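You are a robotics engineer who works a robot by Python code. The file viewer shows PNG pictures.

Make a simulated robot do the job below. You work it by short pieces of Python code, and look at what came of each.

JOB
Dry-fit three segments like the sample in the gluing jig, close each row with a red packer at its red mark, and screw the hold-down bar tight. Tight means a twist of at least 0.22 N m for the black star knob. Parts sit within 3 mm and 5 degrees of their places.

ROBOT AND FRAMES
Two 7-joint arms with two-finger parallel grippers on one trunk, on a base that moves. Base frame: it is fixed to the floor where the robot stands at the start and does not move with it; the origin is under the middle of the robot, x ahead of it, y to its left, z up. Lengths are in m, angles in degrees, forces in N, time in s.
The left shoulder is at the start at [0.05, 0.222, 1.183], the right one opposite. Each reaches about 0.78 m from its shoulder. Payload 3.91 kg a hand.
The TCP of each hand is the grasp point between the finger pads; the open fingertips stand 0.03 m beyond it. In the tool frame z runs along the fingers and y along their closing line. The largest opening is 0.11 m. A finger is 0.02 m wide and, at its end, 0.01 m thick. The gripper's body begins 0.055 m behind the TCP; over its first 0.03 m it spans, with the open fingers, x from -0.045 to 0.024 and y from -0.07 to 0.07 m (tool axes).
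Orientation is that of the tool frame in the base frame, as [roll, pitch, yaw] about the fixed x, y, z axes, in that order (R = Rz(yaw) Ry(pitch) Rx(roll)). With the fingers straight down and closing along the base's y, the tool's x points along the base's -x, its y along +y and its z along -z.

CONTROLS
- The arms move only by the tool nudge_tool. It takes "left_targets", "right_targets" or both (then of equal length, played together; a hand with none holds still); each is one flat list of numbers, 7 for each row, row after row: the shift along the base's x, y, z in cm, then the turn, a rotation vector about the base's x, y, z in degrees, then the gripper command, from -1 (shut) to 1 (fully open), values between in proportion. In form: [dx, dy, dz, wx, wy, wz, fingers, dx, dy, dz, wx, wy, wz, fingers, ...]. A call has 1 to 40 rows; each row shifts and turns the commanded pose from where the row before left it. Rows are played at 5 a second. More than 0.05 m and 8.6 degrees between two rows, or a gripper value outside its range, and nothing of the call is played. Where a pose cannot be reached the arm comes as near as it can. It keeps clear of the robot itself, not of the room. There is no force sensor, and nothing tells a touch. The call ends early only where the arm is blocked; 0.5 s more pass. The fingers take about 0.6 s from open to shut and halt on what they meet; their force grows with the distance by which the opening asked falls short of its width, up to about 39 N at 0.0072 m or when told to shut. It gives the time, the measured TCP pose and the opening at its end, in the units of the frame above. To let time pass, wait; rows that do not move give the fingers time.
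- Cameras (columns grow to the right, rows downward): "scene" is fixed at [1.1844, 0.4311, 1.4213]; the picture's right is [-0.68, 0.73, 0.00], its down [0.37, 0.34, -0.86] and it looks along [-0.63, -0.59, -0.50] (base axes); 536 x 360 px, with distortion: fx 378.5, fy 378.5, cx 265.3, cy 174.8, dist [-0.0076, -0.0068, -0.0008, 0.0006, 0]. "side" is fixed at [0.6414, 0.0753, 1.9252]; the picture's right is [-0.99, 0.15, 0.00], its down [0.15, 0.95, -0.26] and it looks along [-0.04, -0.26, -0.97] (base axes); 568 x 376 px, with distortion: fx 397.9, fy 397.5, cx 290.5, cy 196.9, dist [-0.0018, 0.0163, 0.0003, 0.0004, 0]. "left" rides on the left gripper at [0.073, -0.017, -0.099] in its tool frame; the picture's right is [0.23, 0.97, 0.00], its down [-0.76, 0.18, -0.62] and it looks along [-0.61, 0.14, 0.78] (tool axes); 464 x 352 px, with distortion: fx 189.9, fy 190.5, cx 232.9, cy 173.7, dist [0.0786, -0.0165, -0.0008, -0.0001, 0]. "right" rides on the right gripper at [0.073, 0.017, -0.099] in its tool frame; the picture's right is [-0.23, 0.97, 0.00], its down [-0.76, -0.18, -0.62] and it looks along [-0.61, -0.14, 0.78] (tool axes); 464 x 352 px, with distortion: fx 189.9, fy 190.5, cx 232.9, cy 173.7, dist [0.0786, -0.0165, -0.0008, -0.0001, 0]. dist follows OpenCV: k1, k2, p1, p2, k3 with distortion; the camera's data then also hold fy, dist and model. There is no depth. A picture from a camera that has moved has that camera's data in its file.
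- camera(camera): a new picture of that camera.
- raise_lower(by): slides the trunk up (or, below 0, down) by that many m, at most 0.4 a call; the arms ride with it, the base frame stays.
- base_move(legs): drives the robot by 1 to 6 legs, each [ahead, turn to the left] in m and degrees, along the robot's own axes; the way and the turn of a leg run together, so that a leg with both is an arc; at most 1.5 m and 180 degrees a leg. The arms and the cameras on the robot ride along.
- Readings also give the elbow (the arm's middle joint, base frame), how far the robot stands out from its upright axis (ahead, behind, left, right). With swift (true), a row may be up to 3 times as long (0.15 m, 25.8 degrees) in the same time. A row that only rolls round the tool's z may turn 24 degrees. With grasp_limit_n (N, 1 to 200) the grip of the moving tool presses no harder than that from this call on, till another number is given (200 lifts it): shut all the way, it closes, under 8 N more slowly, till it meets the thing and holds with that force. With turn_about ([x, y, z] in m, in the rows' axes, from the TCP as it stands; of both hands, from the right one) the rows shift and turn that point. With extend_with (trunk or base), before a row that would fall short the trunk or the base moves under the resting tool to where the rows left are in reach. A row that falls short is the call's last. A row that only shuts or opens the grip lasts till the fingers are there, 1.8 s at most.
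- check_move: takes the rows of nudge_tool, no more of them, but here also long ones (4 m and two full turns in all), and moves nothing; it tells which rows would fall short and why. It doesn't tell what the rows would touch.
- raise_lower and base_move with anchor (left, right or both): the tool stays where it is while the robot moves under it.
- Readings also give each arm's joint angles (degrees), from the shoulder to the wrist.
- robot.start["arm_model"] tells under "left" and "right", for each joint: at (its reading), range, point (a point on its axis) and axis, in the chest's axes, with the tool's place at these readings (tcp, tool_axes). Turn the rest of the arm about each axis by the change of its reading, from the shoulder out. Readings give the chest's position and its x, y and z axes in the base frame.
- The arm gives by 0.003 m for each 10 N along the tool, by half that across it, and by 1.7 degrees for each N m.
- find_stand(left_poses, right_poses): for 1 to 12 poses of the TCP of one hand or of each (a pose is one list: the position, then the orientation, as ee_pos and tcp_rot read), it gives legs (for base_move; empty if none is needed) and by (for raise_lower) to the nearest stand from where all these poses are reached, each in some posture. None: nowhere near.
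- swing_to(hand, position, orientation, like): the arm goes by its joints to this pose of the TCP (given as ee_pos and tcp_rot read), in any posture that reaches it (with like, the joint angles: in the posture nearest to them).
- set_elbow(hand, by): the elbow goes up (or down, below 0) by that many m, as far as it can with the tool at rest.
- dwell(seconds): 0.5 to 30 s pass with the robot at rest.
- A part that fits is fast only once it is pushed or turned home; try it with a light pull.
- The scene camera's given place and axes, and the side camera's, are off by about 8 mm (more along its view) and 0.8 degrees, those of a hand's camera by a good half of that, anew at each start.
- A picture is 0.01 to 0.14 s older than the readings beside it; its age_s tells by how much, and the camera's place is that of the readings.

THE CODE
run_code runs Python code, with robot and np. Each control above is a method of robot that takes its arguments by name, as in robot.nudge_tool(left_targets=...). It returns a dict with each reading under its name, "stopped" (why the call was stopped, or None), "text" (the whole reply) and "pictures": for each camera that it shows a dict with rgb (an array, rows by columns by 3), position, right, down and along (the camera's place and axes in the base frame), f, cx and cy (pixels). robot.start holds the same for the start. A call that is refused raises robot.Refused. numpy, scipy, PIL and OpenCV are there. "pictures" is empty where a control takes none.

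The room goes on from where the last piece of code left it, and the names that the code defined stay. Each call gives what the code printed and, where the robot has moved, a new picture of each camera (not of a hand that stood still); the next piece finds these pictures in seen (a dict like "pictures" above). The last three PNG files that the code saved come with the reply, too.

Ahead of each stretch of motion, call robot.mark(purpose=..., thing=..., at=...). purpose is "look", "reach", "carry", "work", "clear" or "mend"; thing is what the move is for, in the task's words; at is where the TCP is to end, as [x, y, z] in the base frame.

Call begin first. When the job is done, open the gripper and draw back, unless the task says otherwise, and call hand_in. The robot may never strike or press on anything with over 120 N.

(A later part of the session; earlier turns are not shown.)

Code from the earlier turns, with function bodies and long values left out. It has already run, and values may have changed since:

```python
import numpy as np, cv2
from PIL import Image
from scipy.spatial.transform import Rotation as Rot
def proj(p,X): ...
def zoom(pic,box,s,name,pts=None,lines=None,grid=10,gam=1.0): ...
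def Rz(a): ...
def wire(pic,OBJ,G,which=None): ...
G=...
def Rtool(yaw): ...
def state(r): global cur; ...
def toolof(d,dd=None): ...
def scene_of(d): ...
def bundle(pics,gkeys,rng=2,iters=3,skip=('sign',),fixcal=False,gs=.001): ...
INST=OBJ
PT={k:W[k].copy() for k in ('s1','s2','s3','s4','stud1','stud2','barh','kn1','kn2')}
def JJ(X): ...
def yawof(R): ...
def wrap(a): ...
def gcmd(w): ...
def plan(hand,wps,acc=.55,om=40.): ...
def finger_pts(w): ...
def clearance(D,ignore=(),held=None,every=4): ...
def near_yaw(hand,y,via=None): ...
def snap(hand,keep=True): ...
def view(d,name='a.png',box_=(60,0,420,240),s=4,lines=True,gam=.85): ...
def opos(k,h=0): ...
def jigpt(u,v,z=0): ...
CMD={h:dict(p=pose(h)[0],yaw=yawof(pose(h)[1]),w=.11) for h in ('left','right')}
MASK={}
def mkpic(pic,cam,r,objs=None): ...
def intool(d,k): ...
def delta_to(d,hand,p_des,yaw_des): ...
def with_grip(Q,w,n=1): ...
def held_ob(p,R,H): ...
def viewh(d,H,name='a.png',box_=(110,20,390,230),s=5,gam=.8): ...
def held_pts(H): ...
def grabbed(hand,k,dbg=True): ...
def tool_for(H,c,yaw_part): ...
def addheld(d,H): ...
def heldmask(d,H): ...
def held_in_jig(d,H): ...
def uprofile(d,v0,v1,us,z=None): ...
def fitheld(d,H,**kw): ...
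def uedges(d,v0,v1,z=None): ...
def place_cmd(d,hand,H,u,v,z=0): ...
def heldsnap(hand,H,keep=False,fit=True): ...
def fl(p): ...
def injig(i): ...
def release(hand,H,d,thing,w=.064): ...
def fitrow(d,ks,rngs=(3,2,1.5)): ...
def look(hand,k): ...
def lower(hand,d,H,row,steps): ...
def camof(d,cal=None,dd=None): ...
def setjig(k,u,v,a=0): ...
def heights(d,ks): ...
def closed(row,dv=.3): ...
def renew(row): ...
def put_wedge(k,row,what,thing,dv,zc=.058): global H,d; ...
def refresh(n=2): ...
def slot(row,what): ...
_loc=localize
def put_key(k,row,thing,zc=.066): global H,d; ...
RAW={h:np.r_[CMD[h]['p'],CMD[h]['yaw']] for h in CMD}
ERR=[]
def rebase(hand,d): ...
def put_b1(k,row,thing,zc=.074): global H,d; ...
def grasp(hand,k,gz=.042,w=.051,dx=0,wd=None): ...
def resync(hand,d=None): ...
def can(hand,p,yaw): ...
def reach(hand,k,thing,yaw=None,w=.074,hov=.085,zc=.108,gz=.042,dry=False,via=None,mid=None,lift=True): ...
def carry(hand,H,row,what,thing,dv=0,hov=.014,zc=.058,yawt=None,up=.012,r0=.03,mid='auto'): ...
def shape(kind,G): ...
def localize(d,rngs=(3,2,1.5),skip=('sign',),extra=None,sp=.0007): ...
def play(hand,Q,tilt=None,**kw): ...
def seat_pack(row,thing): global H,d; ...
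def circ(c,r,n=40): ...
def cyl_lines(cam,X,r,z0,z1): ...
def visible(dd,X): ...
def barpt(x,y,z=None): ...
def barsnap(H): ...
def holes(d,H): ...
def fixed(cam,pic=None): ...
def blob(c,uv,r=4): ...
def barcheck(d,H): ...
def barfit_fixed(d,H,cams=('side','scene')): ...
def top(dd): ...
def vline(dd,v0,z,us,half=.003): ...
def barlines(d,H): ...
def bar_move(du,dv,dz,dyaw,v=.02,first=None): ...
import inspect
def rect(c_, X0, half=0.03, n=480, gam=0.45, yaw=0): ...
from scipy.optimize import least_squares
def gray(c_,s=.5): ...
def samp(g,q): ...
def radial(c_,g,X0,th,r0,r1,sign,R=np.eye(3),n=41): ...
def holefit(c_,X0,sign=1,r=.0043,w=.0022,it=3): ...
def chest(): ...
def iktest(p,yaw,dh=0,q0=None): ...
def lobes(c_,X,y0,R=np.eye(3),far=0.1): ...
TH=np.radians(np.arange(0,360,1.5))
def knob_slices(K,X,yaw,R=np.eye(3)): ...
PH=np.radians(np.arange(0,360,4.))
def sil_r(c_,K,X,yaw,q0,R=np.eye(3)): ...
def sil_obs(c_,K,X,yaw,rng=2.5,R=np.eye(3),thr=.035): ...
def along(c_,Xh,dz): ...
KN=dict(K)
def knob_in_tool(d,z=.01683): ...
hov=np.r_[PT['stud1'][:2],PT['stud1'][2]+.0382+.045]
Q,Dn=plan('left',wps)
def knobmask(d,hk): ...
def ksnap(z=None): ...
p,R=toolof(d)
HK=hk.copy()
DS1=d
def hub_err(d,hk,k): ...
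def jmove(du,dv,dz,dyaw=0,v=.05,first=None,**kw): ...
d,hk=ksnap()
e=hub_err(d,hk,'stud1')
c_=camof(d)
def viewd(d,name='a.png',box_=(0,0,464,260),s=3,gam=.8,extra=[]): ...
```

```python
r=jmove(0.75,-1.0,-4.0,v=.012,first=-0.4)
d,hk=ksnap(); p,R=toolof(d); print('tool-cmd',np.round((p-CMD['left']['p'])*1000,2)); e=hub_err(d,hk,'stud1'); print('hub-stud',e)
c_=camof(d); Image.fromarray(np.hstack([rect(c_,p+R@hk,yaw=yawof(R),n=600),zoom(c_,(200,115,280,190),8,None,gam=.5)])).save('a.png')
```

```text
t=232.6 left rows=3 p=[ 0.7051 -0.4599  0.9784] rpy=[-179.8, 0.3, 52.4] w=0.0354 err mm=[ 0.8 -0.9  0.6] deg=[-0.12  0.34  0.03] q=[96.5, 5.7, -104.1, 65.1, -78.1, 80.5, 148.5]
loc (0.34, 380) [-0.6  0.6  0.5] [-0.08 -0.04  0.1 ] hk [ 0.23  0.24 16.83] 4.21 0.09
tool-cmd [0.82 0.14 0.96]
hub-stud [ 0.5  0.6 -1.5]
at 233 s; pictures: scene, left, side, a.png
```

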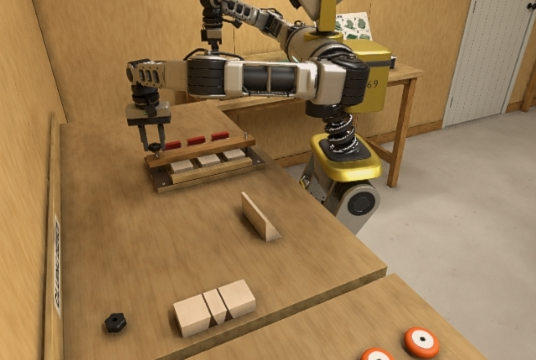

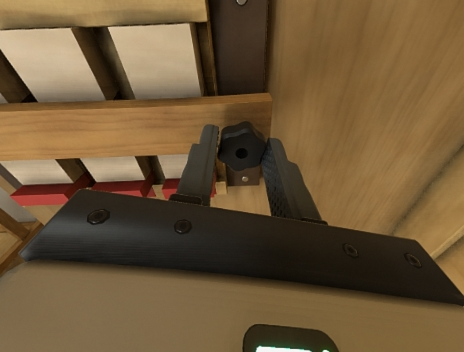

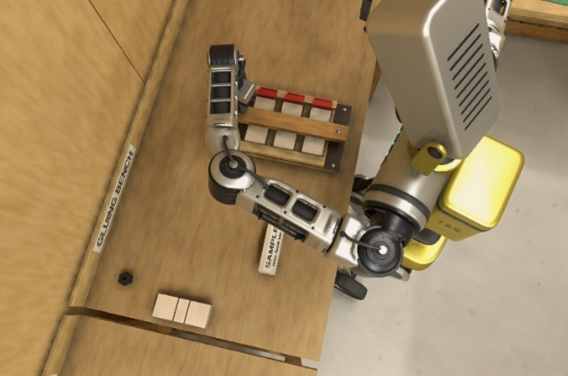

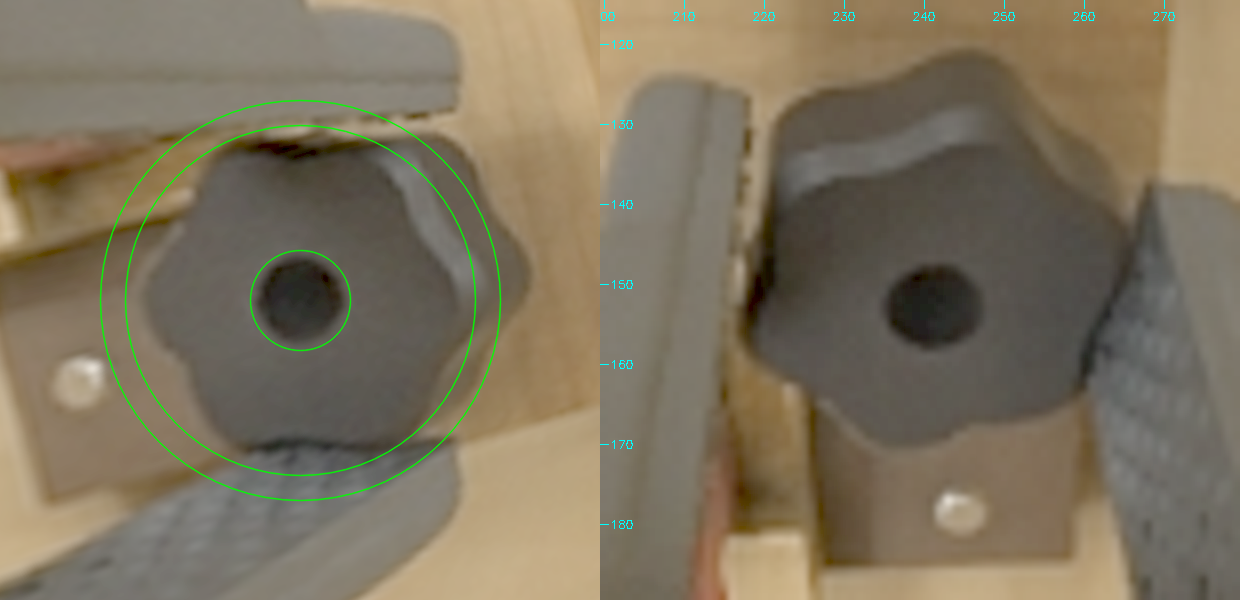

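```python
robot.mark(purpose='work',thing='black star knob',at=[float(v) for v in CMD['left']['p']-[0,0,.003]])
r=jmove(-0.4,-0.5,-3.0,v=.012)
d,hk=ksnap(); p,R=toolof(d); print('tool-cmd',np.round((p-CMD['left']['p'])*1000,2)); e=hub_err(d,hk,'stud1'); print('hub-stud',e)
c_=camof(d); Image.fromarray(np.hstack([rect(c_,p+R@hk,yaw=yawof(R),n=600),zoom(c_,(200,115,280,190),8,None,gam=.5)])).save('a.png')
```

```text
t=233.4 left rows=3 p=[ 0.7055 -0.4598  0.976 ] rpy=[-179.8, 0.3, 52.4] w=0.0354 err mm=[ 1.8 -0.4  1.2] deg=[-0.12  0.34  0.03] q=[96.2, 5.6, -104.2, 65.0, -78.3, 80.3, 148.5]
loc (0.33, 372) [-1.2  0.2  0. ] [ 0.03 -0.02 -0.01] hk [ 0.21  0.2  16.83] 4.2 0.12
tool-cmd [1.19 0.   1.28]
hub-stud [ 0.4  0.2 -4.1]
at 233 s; pictures: scene, side, a.png
```

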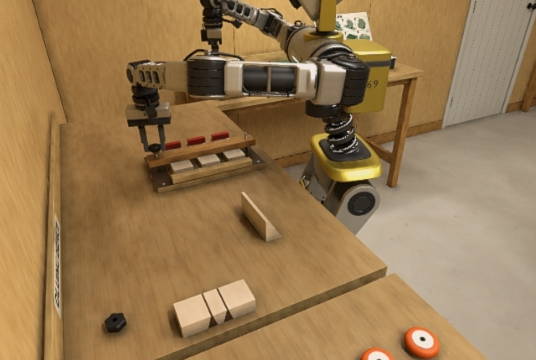

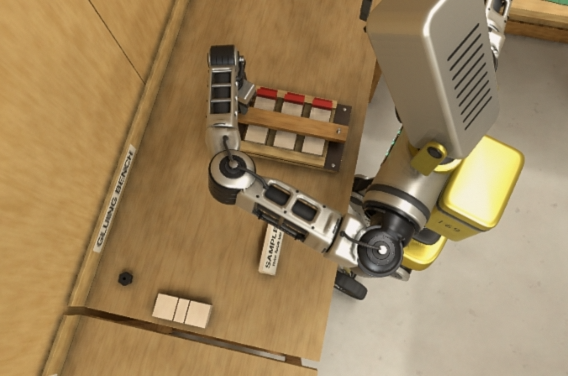

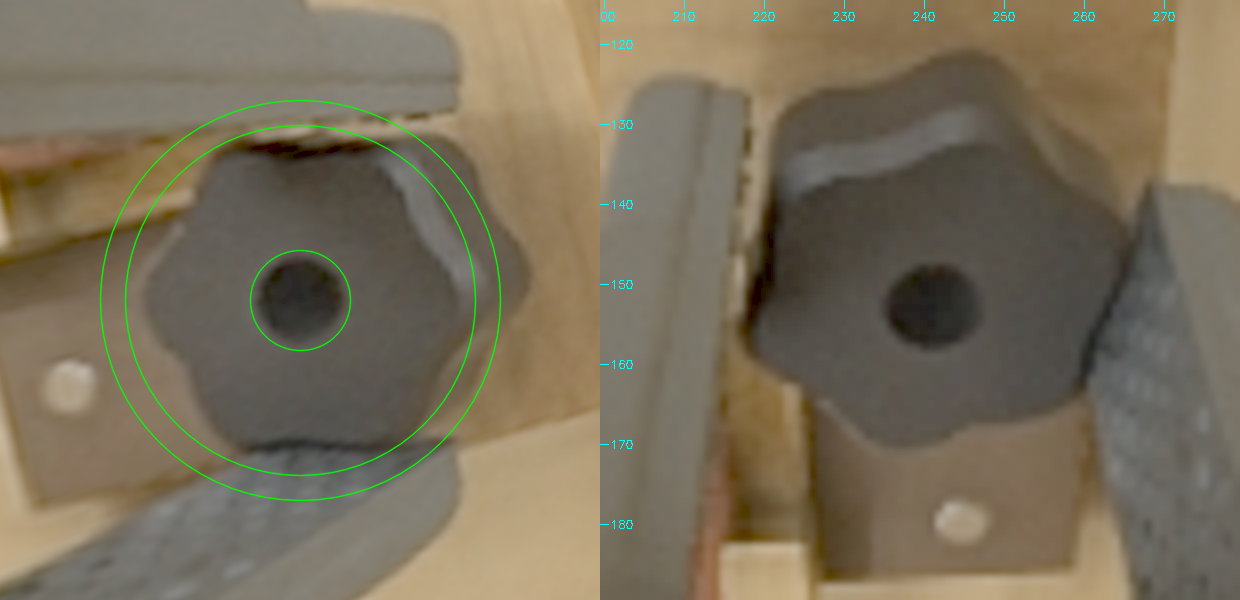

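```python
zprev=e[2]
for i in range(3):
    r=jmove(0,0,-4.0,v=.02)
    d,hk=ksnap(); p,R=toolof(d); print('tool-cmd',np.round((p-CMD['left']['p'])*1000,2)); e=hub_err(d,hk,'stud1'); print('hub-stud',e)
    if zprev-e[2]<3.0 or np.linalg.norm((hk-HK)[:2])>.0003: break
    zprev=e[2]
c_=camof(d); Image.fromarray(np.hstack([rect(c_,p+R@hk,yaw=yawof(R),n=600),zoom(c_,(200,115,280,190),8,None,gam=.5)])).save('a.png')
```

```text
t=234.1 left rows=2 p=[ 0.7047 -0.4594  0.9732] rpy=[-179.8, 0.3, 52.4] w=0.0354 err mm=[ 1.  -0.   2.4] deg=[-0.12  0.34  0.03] q=[95.9, 5.5, -104.4, 64.9, -78.5, 79.9, 148.5]
loc (0.3, 360) [-0.8  0.6 -0.3] [-0.11 -0.05  0.05] hk [ 0.21  0.2  16.83] 4.18 0.15
tool-cmd [ 0.93 -0.21  1.8 ]
hub-stud [ 0.3 -0.2 -7.6]
t=234.9 left rows=2 p=[ 0.7048 -0.4608  0.9685] rpy=[-179.8, 0.3, 52.4] w=0.0354 err mm=[ 1.1 -1.4  1.7] deg=[-0.12  0.34  0.03] q=[95.4, 5.4, -104.6, 64.8, -78.7, 79.5, 148.4]
loc (0.3, 346) [-0.2  0.9  0.2] [-0.11 -0.03  0.11] hk [ 0.21  0.23 16.83] 4.18 0.13
tool-cmd [ 1.05 -0.05  1.16]
hub-stud [  0.4   0.  -12.3]
t=235.6 left rows=2 p=[ 0.7051 -0.4597  0.9678] rpy=[-179.8, 0.2, 52.4] w=0.0354 err mm=[ 1.4 -0.3  5. ] deg=[-0.04  0.28  0.03] q=[95.3, 5.3, -104.7, 64.6, -78.8, 79.5, 148.4]
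loc (0.32, 347) [-0.8  0.6 -0.3] [-0.15  0.01  0.09] hk [ 0.36  0.1  16.83] 4.19 0.25
tool-cmd [0.87 0.3  4.25]
hub-stud [  0.    0.5 -13.2]
at 236 s; pictures: scene, left, side, a.png
```

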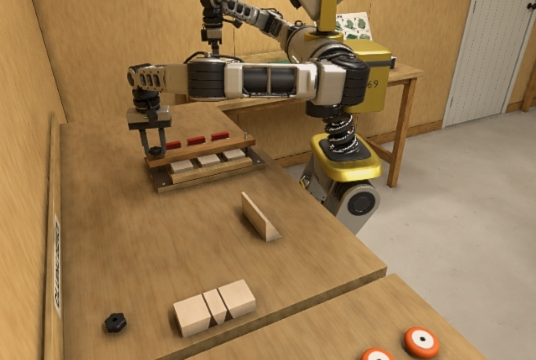

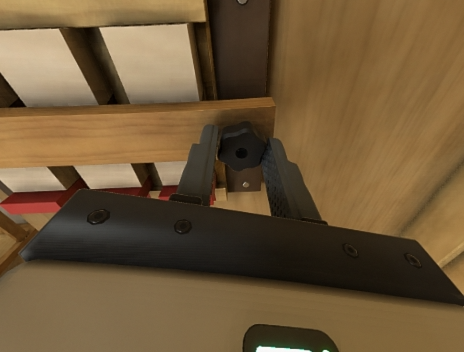

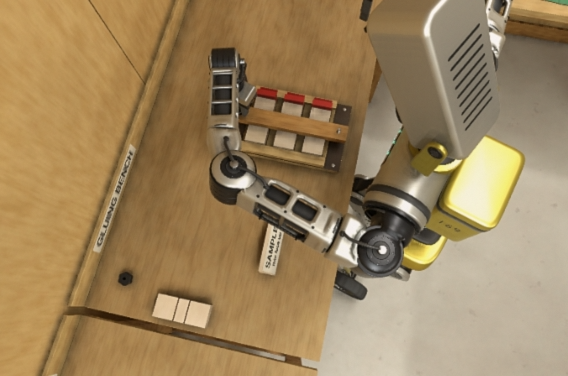

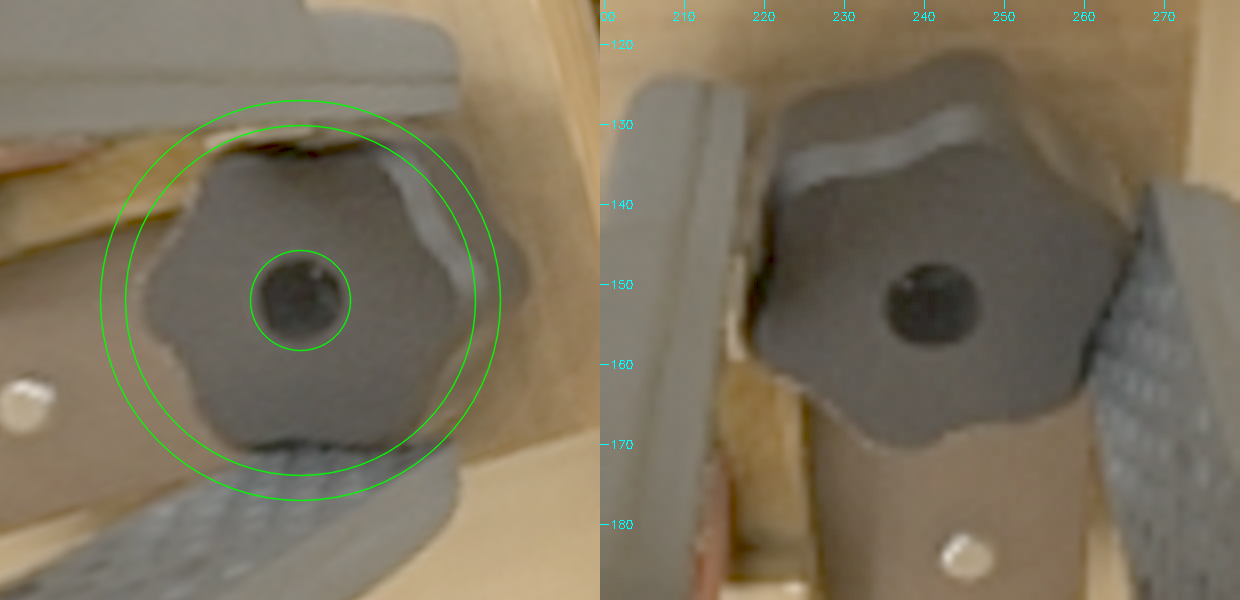

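```python
def turnQ(dyaw,dz=0,w=None,dxy=(0,0),mx=23.5):
    c=CMD['left']; w=c['w'] if w is None else w
    n=int(np.ceil(abs(dyaw)/mx))+1; wt=np.ones(n); 
    if n>=2: wt[0]=wt[-1]=.5
    s=np.r_[0,np.cumsum(wt)]/wt.sum()
    Q=np.c_[c['p']+s[:,None]*np.array([dxy[0],dxy[1],dz])/1000,c['yaw']+s*dyaw,np.full(n+1,w)]; Q[0,4]=c['w']
    return Q
def knob_fit(d,k,yaw0,z0):
    """knob on stud k: axis known; fit top height (mm above table), lobe yaw and small lateral offset"""
    c_=camof(d); x=np.array([0,0,z0,yaw0],float); S=PT[k]
    Xof=lambda x:np.array([S[0]+x[0]/1000,S[1]+x[1]/1000,G['zt']+x[2]/1000])
    Xh,rh,rms=holefit(c_,Xof(x))
    v=Xh-c_['position']; t=((S[:2]-c_['position'][:2])@v[:2])/(v[:2]@v[:2]); X=c_['position']+t*v
    best=None
    for y in yaw0+np.arange(-30,30,6.):
        l,n,e_=lobes(c_,X,y,far=.55)
        if best is None or e_<best[2]: best=(l,n,e_)
    return (X[2]-G['zt'])*1000,np.round((X-S)[:2]*1000,2),round(rms,2),(best[0][1]-yaw0+30)%60-30+yaw0,round(best[2],2)
LOG=[]
def kstat(k,name='a.png'):
    d,hk=ksnap(); p,R=toolof(d); c=CMD['left']; c_=camof(d)
    kf=knob_fit(d,k,yawof(R),(p[2]-G['zt']-HK[2])*1000)
    rec=dict(t=cur['t'],cyaw=round(c['yaw'],2),toolh=round((p[2]-G['zt'])*1000,2),dcmd=np.round((p-c['p'])*1000,2),dyaw_vis=round(wrap(yawof(R)-c['yaw']),2),dyaw_read=round(wrap(cur['left_tcp_rot'][2]-c['yaw']),2),ax=np.round((p+R@[0,0,.023]-PT[k])[:2]*1000,2),top=round(kf[0],2),lobe_rel=round(kf[3]-yawof(R),1),fit=(kf[1],kf[2],kf[4]),w=cur['left_gripper_width'],q7=cur['left_joint angles'][6])
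    LOG.append(rec); print(rec)
    if name: Image.fromarray(np.hstack([rect(c_,p+R@hk,yaw=yawof(R),n=600),zoom(c_,(200,115,280,190),8,None,gam=.5)])).save(name)
    return d,hk
d,hk=kstat('stud1',None)
robot.mark(purpose='work',thing='black star knob',at=[float(v) for v in CMD['left']['p']])
r=play('left',turnQ(-115))
d,hk=kstat('stud1')
```

```text
loc (0.33, 347) [-0.8  0.6 -0.3] [-0.13  0.01  0.09] hk [ 0.37  0.1  16.83] 4.18 0.25
{'t': 235.6, 'cyaw': 412.37, 'toolh': np.float64(109.25), 'dcmd': array([0.88, 0.29, 4.25]), 'dyaw_vis': 0.1, 'dyaw_read': 0.03, 'ax': array([-0.05,  0.25]), 'top': np.float64(91.55), 'lobe_rel': np.float64(2.1), 'fit': (array([ 0.09, -0.03]), np.float64(0.25), np.float64(1.24)), 'w': 0.0354, 'q7': 148.4}
t=237.2 left rows=6 p=[ 0.7045 -0.4588  0.9668] rpy=[-179.9, 0.3, -62.3] w=0.0355 err mm=[0.8 0.6 4. ] deg=[0.31 0.05 0.33] q=[92.9, 5.5, -101.2, 64.1, -82.4, 81.9, 33.9]
loc (0.3, 352) [ 0.1  0.5 -0.1] [0.02 0.23 0.31] hk [ 0.01  0.19 16.83] 4.15 0.08
{'t': 237.2, 'cyaw': 297.37, 'toolh': np.float64(108.1), 'dcmd': array([ 0.89, -0.15,  3.09]), 'dyaw_vis': 0.6, 'dyaw_read': 0.33, 'ax': array([-0.07,  0.05]), 'top': np.float64(91.38), 'lobe_rel': np.float64(0.1), 'fit': (array([-0.15, -0.15]), np.float64(0.08), np.float64(0.28)), 'w': 0.0355, 'q7': 33.9}
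at 237 s; pictures: scene, left, side, a.png
```

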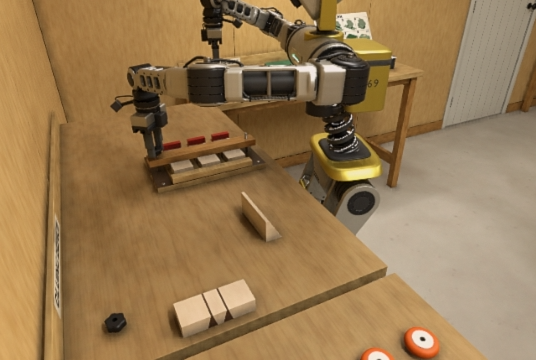

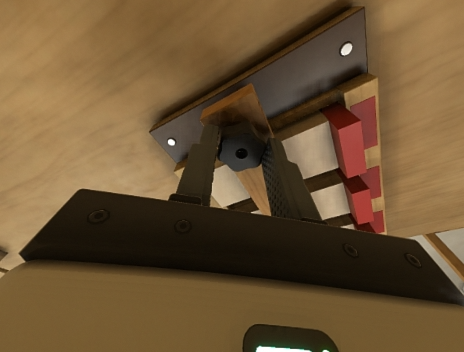

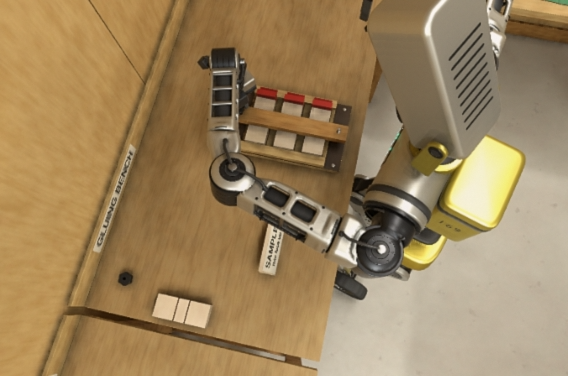

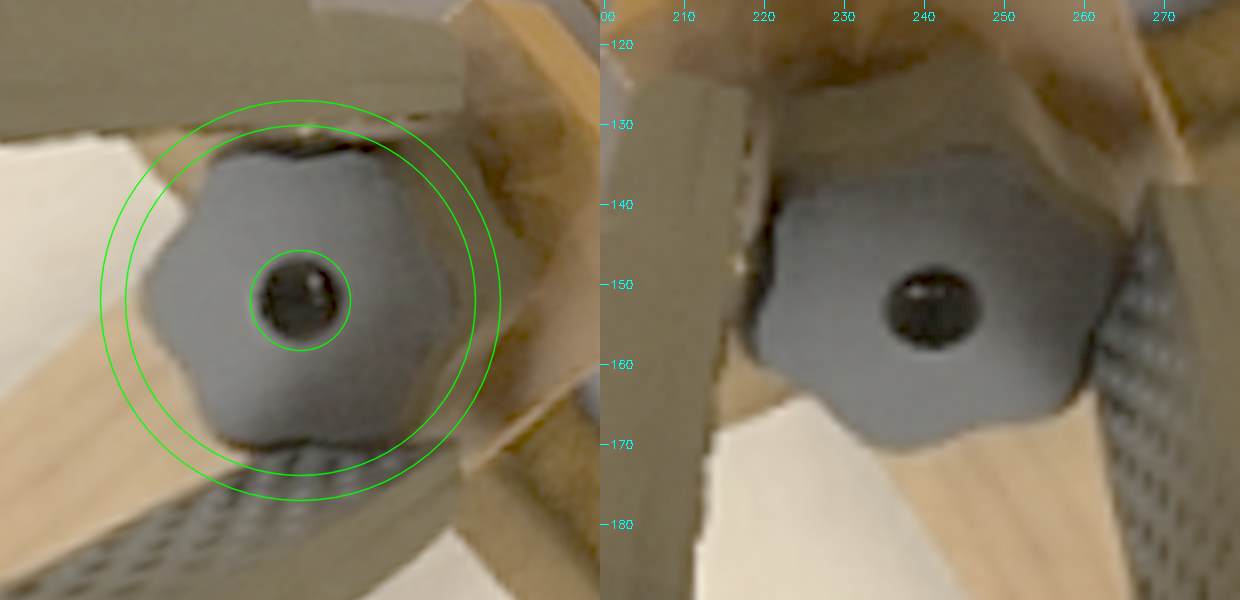

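```python
r=play('left',turnQ(-197))
d,hk=kstat('stud1')
viewd(d,'b.png')
```

```text
t=239.5 left rows=10 p=[ 0.7046 -0.4601  0.9648] rpy=[179.7, 0.2, 100.4] w=0.0353 err mm=[ 0.9 -0.7  2. ] deg=[-0.14 -0.33  0.03] q=[90.0, 6.3, -96.2, 65.1, -87.7, 84.3, -162.6]
loc (0.15, 283) [-1.1  0.2  0. ] [-0.04  0.04 -0.06] hk [-0.36  0.52 16.83] 3.98 0.53
{'t': 239.5, 'cyaw': 100.37, 'toolh': np.float64(107.46), 'dcmd': array([ 0.35, -0.17,  2.45]), 'dyaw_vis': -0.09, 'dyaw_read': 0.03, 'ax': array([-0.38, -0.21]), 'top': np.float64(91.35), 'lobe_rel': np.float64(-0.2), 'fit': (array([-0.06, -0.03]), np.float64(0.53), np.float64(0.36)), 'w': 0.0353, 'q7': -162.6}
at 239 s; pictures: scene, left, side, a.png, b.png
```

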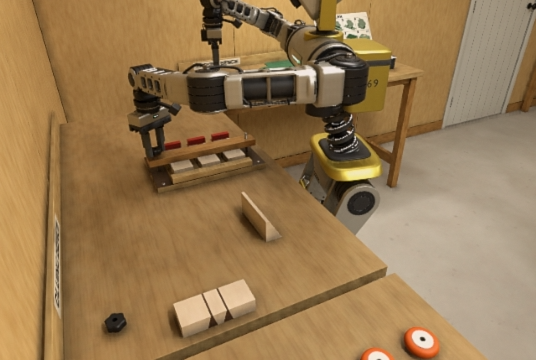

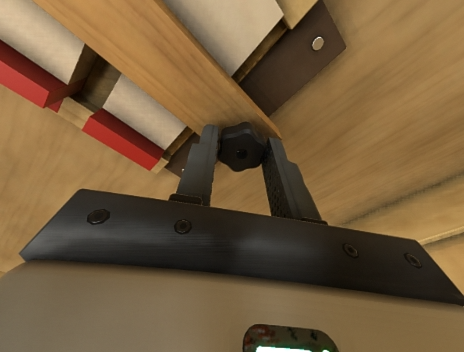

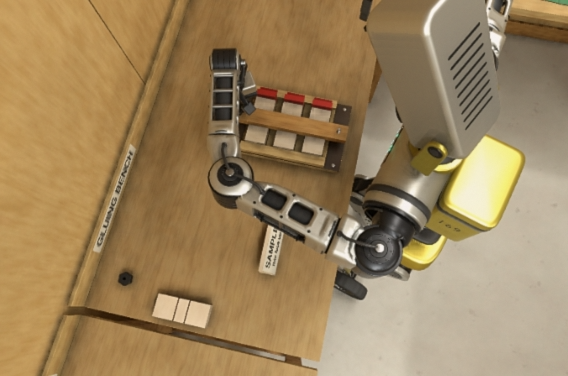

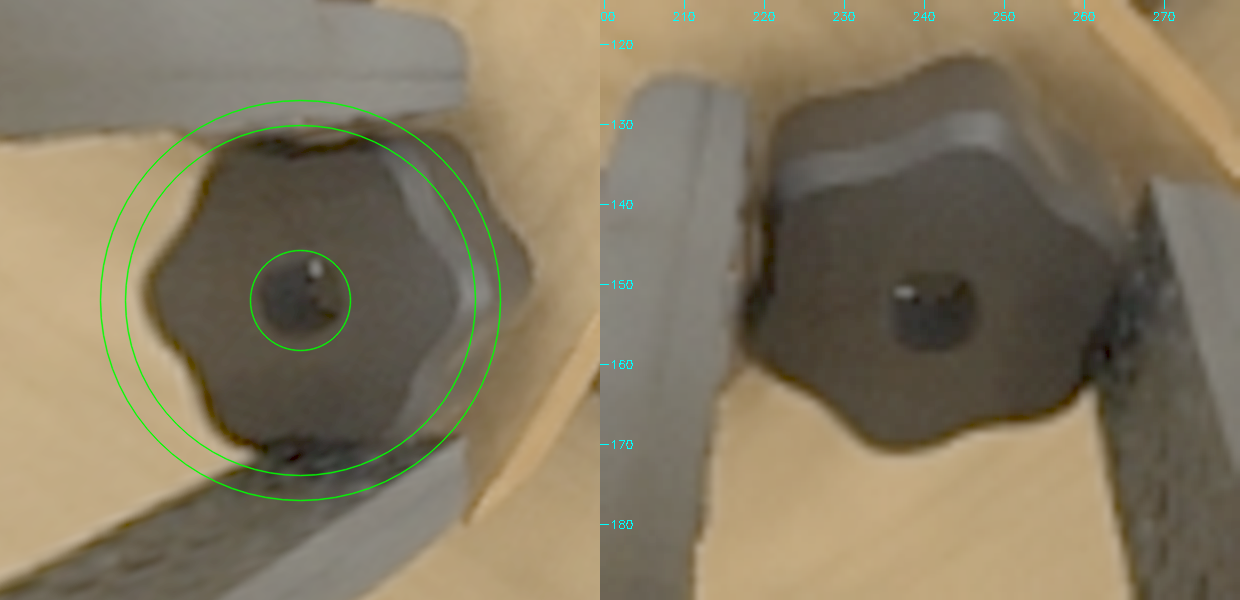

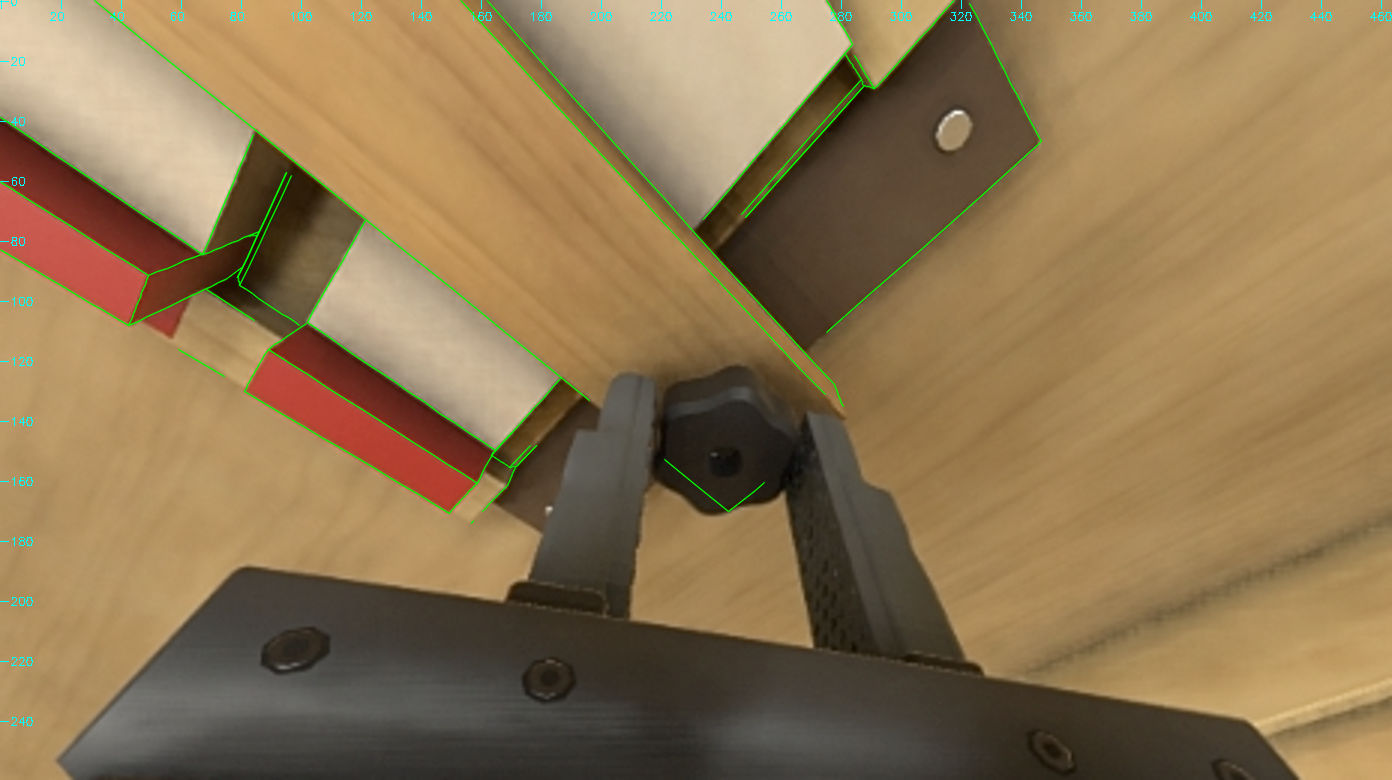

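```python
def strokeQ(back,fwd,feed=0,lift=0,wopen=.045):
    c=CMD['left']; sv=dict(p=c['p'].copy(),yaw=c['yaw'],w=c['w']); out=[np.r_[c['p'],c['yaw'],c['w']]]
    def add(Q): 
        out.extend(list(Q[1:])); c['p']=Q[-1,:3].copy(); c['yaw']=float(Q[-1,3]); c['w']=float(Q[-1,4])
    try:
        if back:
            if c['w']!=wopen: add(np.array([out[-1],np.r_[out[-1][:4],wopen]]))
            add(turnQ(back,dz=lift))
        if fwd:
            if c['w']!=0: add(np.array([out[-1],np.r_[out[-1][:4],0.]]))
            add(turnQ(-fwd,dz=-feed))
    finally: c.update(sv)
    return np.array(out)
def safeplay(Q,**kw):
    raw=RAW['left'].copy()
    try: return play('left',Q,**kw)
    except robot.Refused as ex:
        RAW['left']=raw; print('REFUSED',ex); return None
DA1=d
Q=strokeQ(300,300,feed=1.0); print(len(Q))
r=safeplay(Q)
if r is not None: d,hk=kstat('stud1')
```

```text
31
t=247.1 left rows=30 p=[ 0.7049 -0.4594  0.9625] rpy=[179.9, 0.1, 100.5] w=0.0353 err mm=[ 1.2 -0.   0.7] deg=[-0.08 -0.12  0.13] q=[89.5, 6.4, -95.9, 65.0, -88.1, 84.4, -162.5]
loc (0.16, 285) [-0.9  0.3  0.1] [-0.02  0.04 -0.06] hk [-1.15  0.58 16.83] 4.16 0.62
{'t': 247.1, 'cyaw': 100.37, 'toolh': np.float64(105.39), 'dcmd': array([0.44, 0.06, 1.38]), 'dyaw_vis': 0.05, 'dyaw_read': 0.13, 'ax': array([-0.37,  0.06]), 'top': np.float64(90.12), 'lobe_rel': np.float64(-0.3), 'fit': (array([-0.08, -0.04]), np.float64(0.62), np.float64(0.34)), 'w': 0.0353, 'q7': -162.5}
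at 247 s; pictures: scene, side, a.png
```

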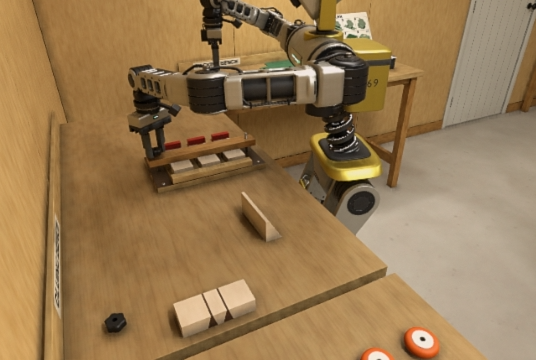

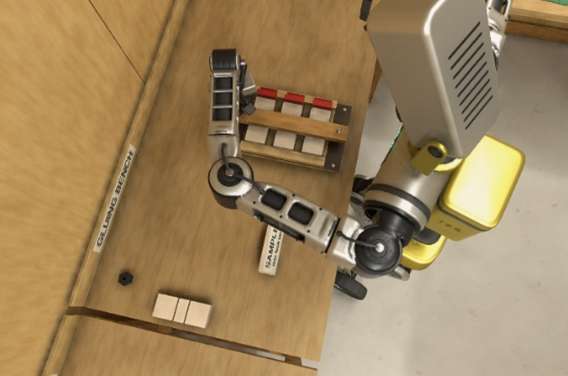

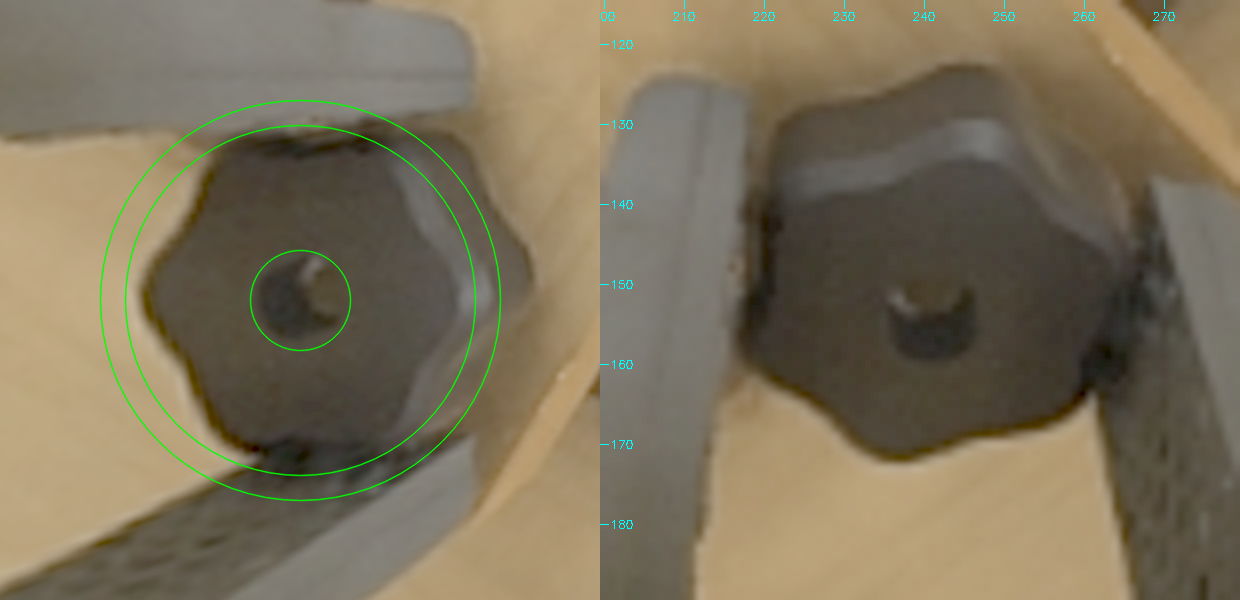

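```python
def silfit(d,k,z0,name=None,yrel=0.):
    c_=camof(d); p,R=toolof(d); S=PT[k]; yt=yawof(R); ey=R[:,1]
    Xof=lambda x:np.array([S[0],S[1],G['zt']+x[0]/1000])+ey*x[1]/1000
    x=np.array([z0,0,yt+yrel])
    for it in range(3):
        q0,ro,ok,b=sil_obs(c_,KN,Xof(x),x[2],rng=2.5 if it==0 else 1.5,thr=.025)
        if d['w']<.04: ok&=np.abs(np.cos(PH-np.radians(10)))<.8
        f=lambda x:np.r_[(sil_r(c_,KN,Xof(x),x[2],q0)+KN['b']-ro)[ok]/.25]
        o=least_squares(f,x,loss='soft_l1',diff_step=None,x_scale=[.3,.3,1]); x=o.x
    if name:
        U=np.stack([np.cos(PH),np.sin(PH)],-1); rm=sil_r(c_,KN,Xof(x),x[2],q0)
        zoom(c_,(200,110,280,190),9,name,pts=(q0+U*ro[:,None])[ok],lines=[q0+U*rm[:,None]],gam=.5)
    return dict(top=round(x[0],2),lat=round(x[1],2),yrel=round(x[2]-yt,1),n=int(ok.sum()),rms=round(np.sqrt(np.mean(o.fun**2))*.25,2))
DA2=d
print(silfit(DA1,'stud1',91)); print(silfit(DA2,'stud1',90))
Q=strokeQ(300,300,feed=1.1); r=safeplay(Q)
d,hk=kstat('stud1',None); DA3=d; print(silfit(d,'stud1',89,'a.png'))
```

```text
{'top': np.float64(91.08), 'lat': np.float64(-0.18), 'yrel': np.float64(0.6), 'n': 47, 'rms': np.float64(0.21)}
{'top': np.float64(89.98), 'lat': np.float64(-0.11), 'yrel': np.float64(-0.0), 'n': 48, 'rms': np.float64(0.25)}
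t=254.7 left rows=30 p=[ 0.7035 -0.4603  0.9629] rpy=[179.9, 0.2, 100.4] w=0.0353 err mm=[-0.2 -0.9  2.2] deg=[-0.18 -0.13  0.03] q=[89.1, 6.3, -96.0, 64.8, -88.3, 84.0, -162.6]
loc (0.15, 286) [-0.2  0.1 -0.5] [-0.01  0.04  0.01] hk [-1.74  0.73 16.84] 3.84 0.28
{'t': 254.7, 'cyaw': 100.37, 'toolh': np.float64(104.0), 'dcmd': array([ 0.43, -0.09,  1.09]), 'dyaw_vis': 0.01, 'dyaw_read': 0.03, 'ax': array([-0.38, -0.12]), 'top': np.float64(89.85), 'lobe_rel': np.float64(0.3), 'fit': (array([-0.19, -0.1 ]), np.float64(0.28), np.float64(0.4)), 'w': 0.0353, 'q7': -162.6}
{'top': np.float64(88.93), 'lat': np.float64(-0.07), 'yrel': np.float64(0.1), 'n': 46, 'rms': np.float64(0.17)}
at 255 s; pictures: scene, side, a.png
```

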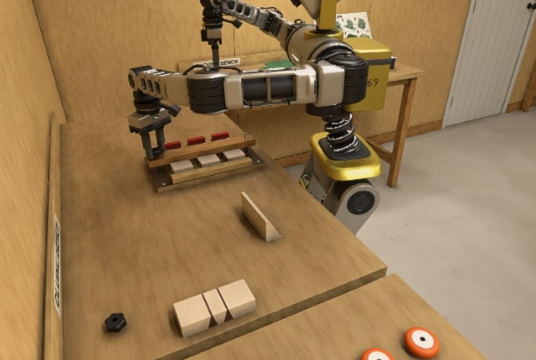

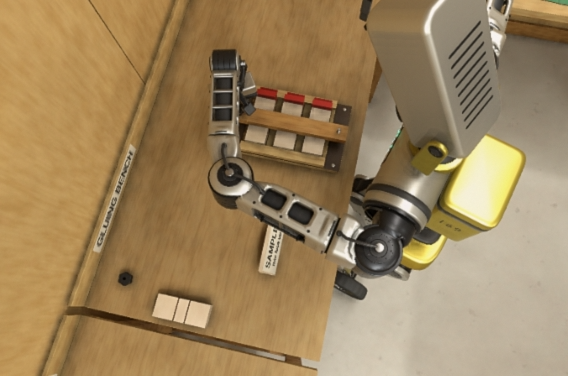

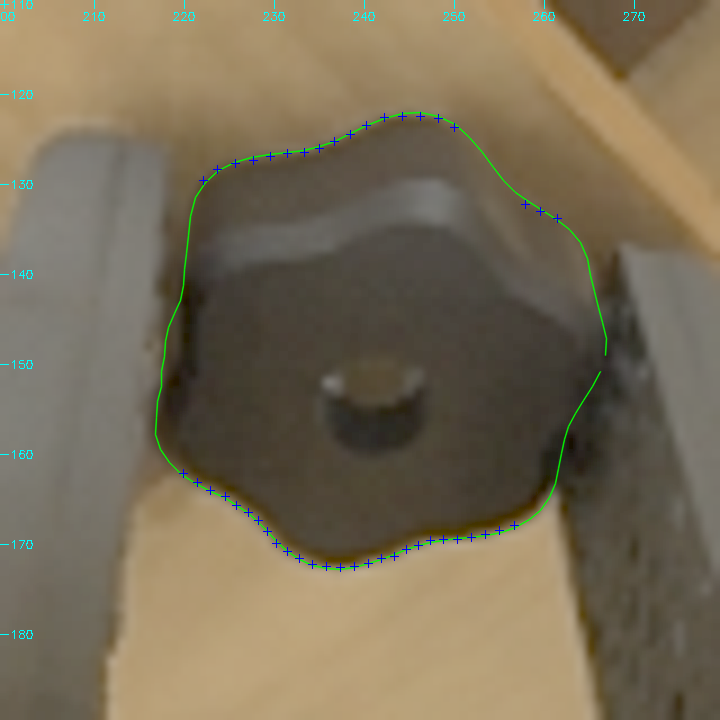

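```python
def fxavg(cam,n=6):
    return np.mean([robot.camera(camera=cam)['pictures'][cam]['rgb'].astype(float) for _ in range(n)],0)
FA={k:fxavg(k) for k in ('scene','side')}
Q=strokeQ(300,300,feed=1.05); r=safeplay(Q)
d,hk=kstat('stud1',None); DA4=d; print(silfit(d,'stud1',88,None))
def fxdiff(name='b.png'):
    FB={k:fxavg(k) for k in ('scene','side')}; rows=[]
    for k,bx in (('scene',(135,115,275,195)),('side',(220,80,360,160))):
        x0,y0,x1,y1=bx; a=FA[k][y0:y1,x0:x1]; b=FB[k][y0:y1,x0:x1]; b=b*a.mean()/b.mean()
        rows.append(np.hstack([b,np.clip(128+4*(b-a),0,255)]))
    im=np.vstack(rows).clip(0,255).astype(np.uint8); Image.fromarray(im).resize((im.shape[1]*5,im.shape[0]*5),Image.BICUBIC).save(name); return FB
FB=fxdiff()
```

```text
t=262.6 left rows=30 p=[ 0.7047 -0.4598  0.9596] rpy=[179.9, 0.2, 100.4] w=0.0353 err mm=[ 1.  -0.4 -0.1] deg=[-0.18 -0.13  0.03] q=[89.8, 6.3, -97.0, 64.8, -87.3, 83.4, -162.7]
loc (0.19, 293) [-0.4 -0.3  0.3] [ 0.03  0.08 -0.08] hk [-2.11  0.99 16.84] 3.88 0.39
{'t': 262.6, 'cyaw': 100.37, 'toolh': np.float64(102.1), 'dcmd': array([ 0.49, -0.26,  0.25]), 'dyaw_vis': -0.05, 'dyaw_read': 0.03, 'ax': array([-0.34, -0.29]), 'top': np.float64(88.83), 'lobe_rel': np.float64(0.7), 'fit': (array([-0.1 , -0.05]), np.float64(0.39), np.float64(0.39)), 'w': 0.0353, 'q7': -162.7}
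{'top': np.float64(88.0), 'lat': np.float64(-0.09), 'yrel': np.float64(0.6), 'n': 44, 'rms': np.float64(0.17)}
at 263 s; pictures: scene, side, b.png
```

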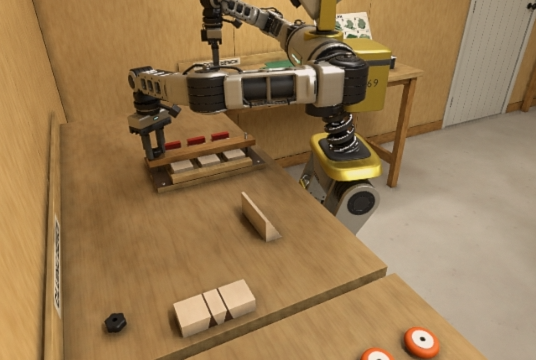

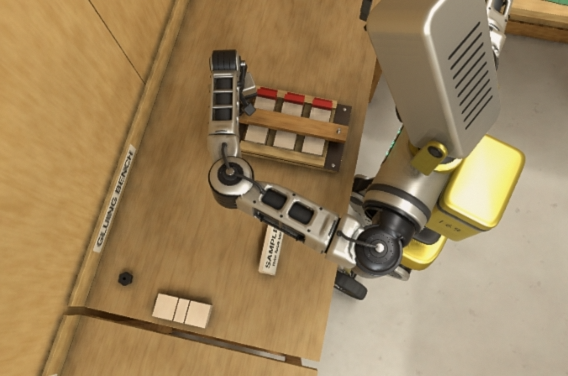

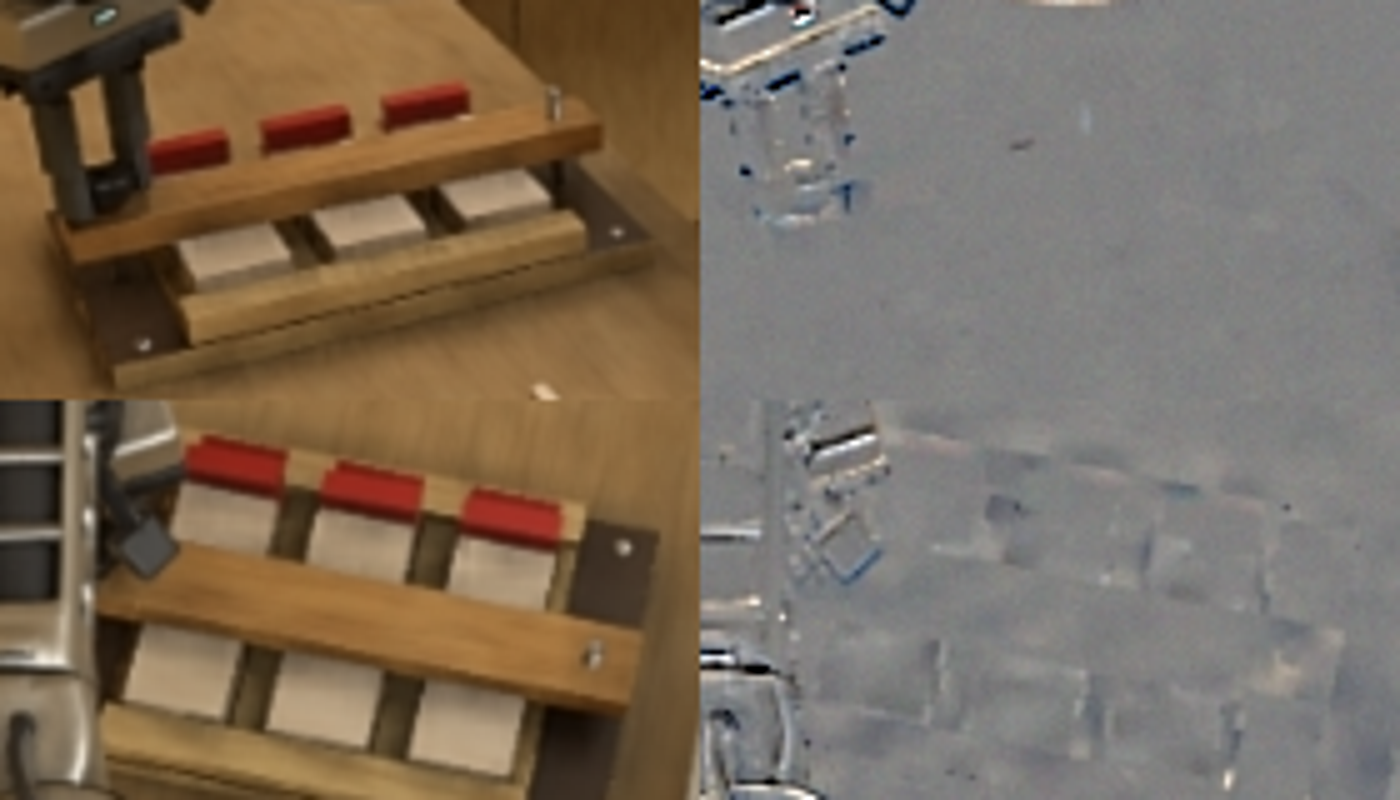

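```python
Q=strokeQ(300,180,feed=0.2); r=safeplay(Q)
d,hk=kstat('stud1',None); DA5=d; print(silfit(d,'stud1',87.4,None))
FB=fxdiff()
sc_=robot.camera(camera='scene')['pictures']['scene']; sd_=robot.camera(camera='side')['pictures']['side']
Image.fromarray(np.hstack([zoom(sc_,(260,20,420,260),4,None,grid=0,gam=.8),zoom(sd_,(320,100,520,340),4,None,grid=0,gam=.8)])).save('a.png')
```

```text
t=269.2 left rows=25 p=[ 0.7051 -0.4575  0.96  ] rpy=[179.8, 0.3, -139.2] w=0.0353 err mm=[1.4 1.9 0.5] deg=[ 0.35 -0.1   0.43] q=[90.1, 6.0, -98.1, 64.4, -86.3, 83.1, -42.5]
loc (0.21, 266) [-0.5 -0.3 -0.2] [0.01 0.06 0.08] hk [-1.54  0.85 16.84] 3.77 0.53
{'t': 269.2, 'cyaw': 220.37, 'toolh': np.float64(101.99), 'dcmd': array([ 1.09, -0.01,  0.33]), 'dyaw_vis': 0.52, 'dyaw_read': 0.43, 'ax': array([0.26, 0.16]), 'top': np.float64(88.01), 'lobe_rel': np.float64(1.6), 'fit': (array([-0.14,  0.09]), np.float64(0.64), np.float64(1.85)), 'w': 0.0353, 'q7': -42.5}
{'top': np.float64(86.86), 'lat': np.float64(0.16), 'yrel': np.float64(1.1), 'n': 52, 'rms': np.float64(0.25)}
at 269 s; pictures: scene, left, side, b.png, a.png
```

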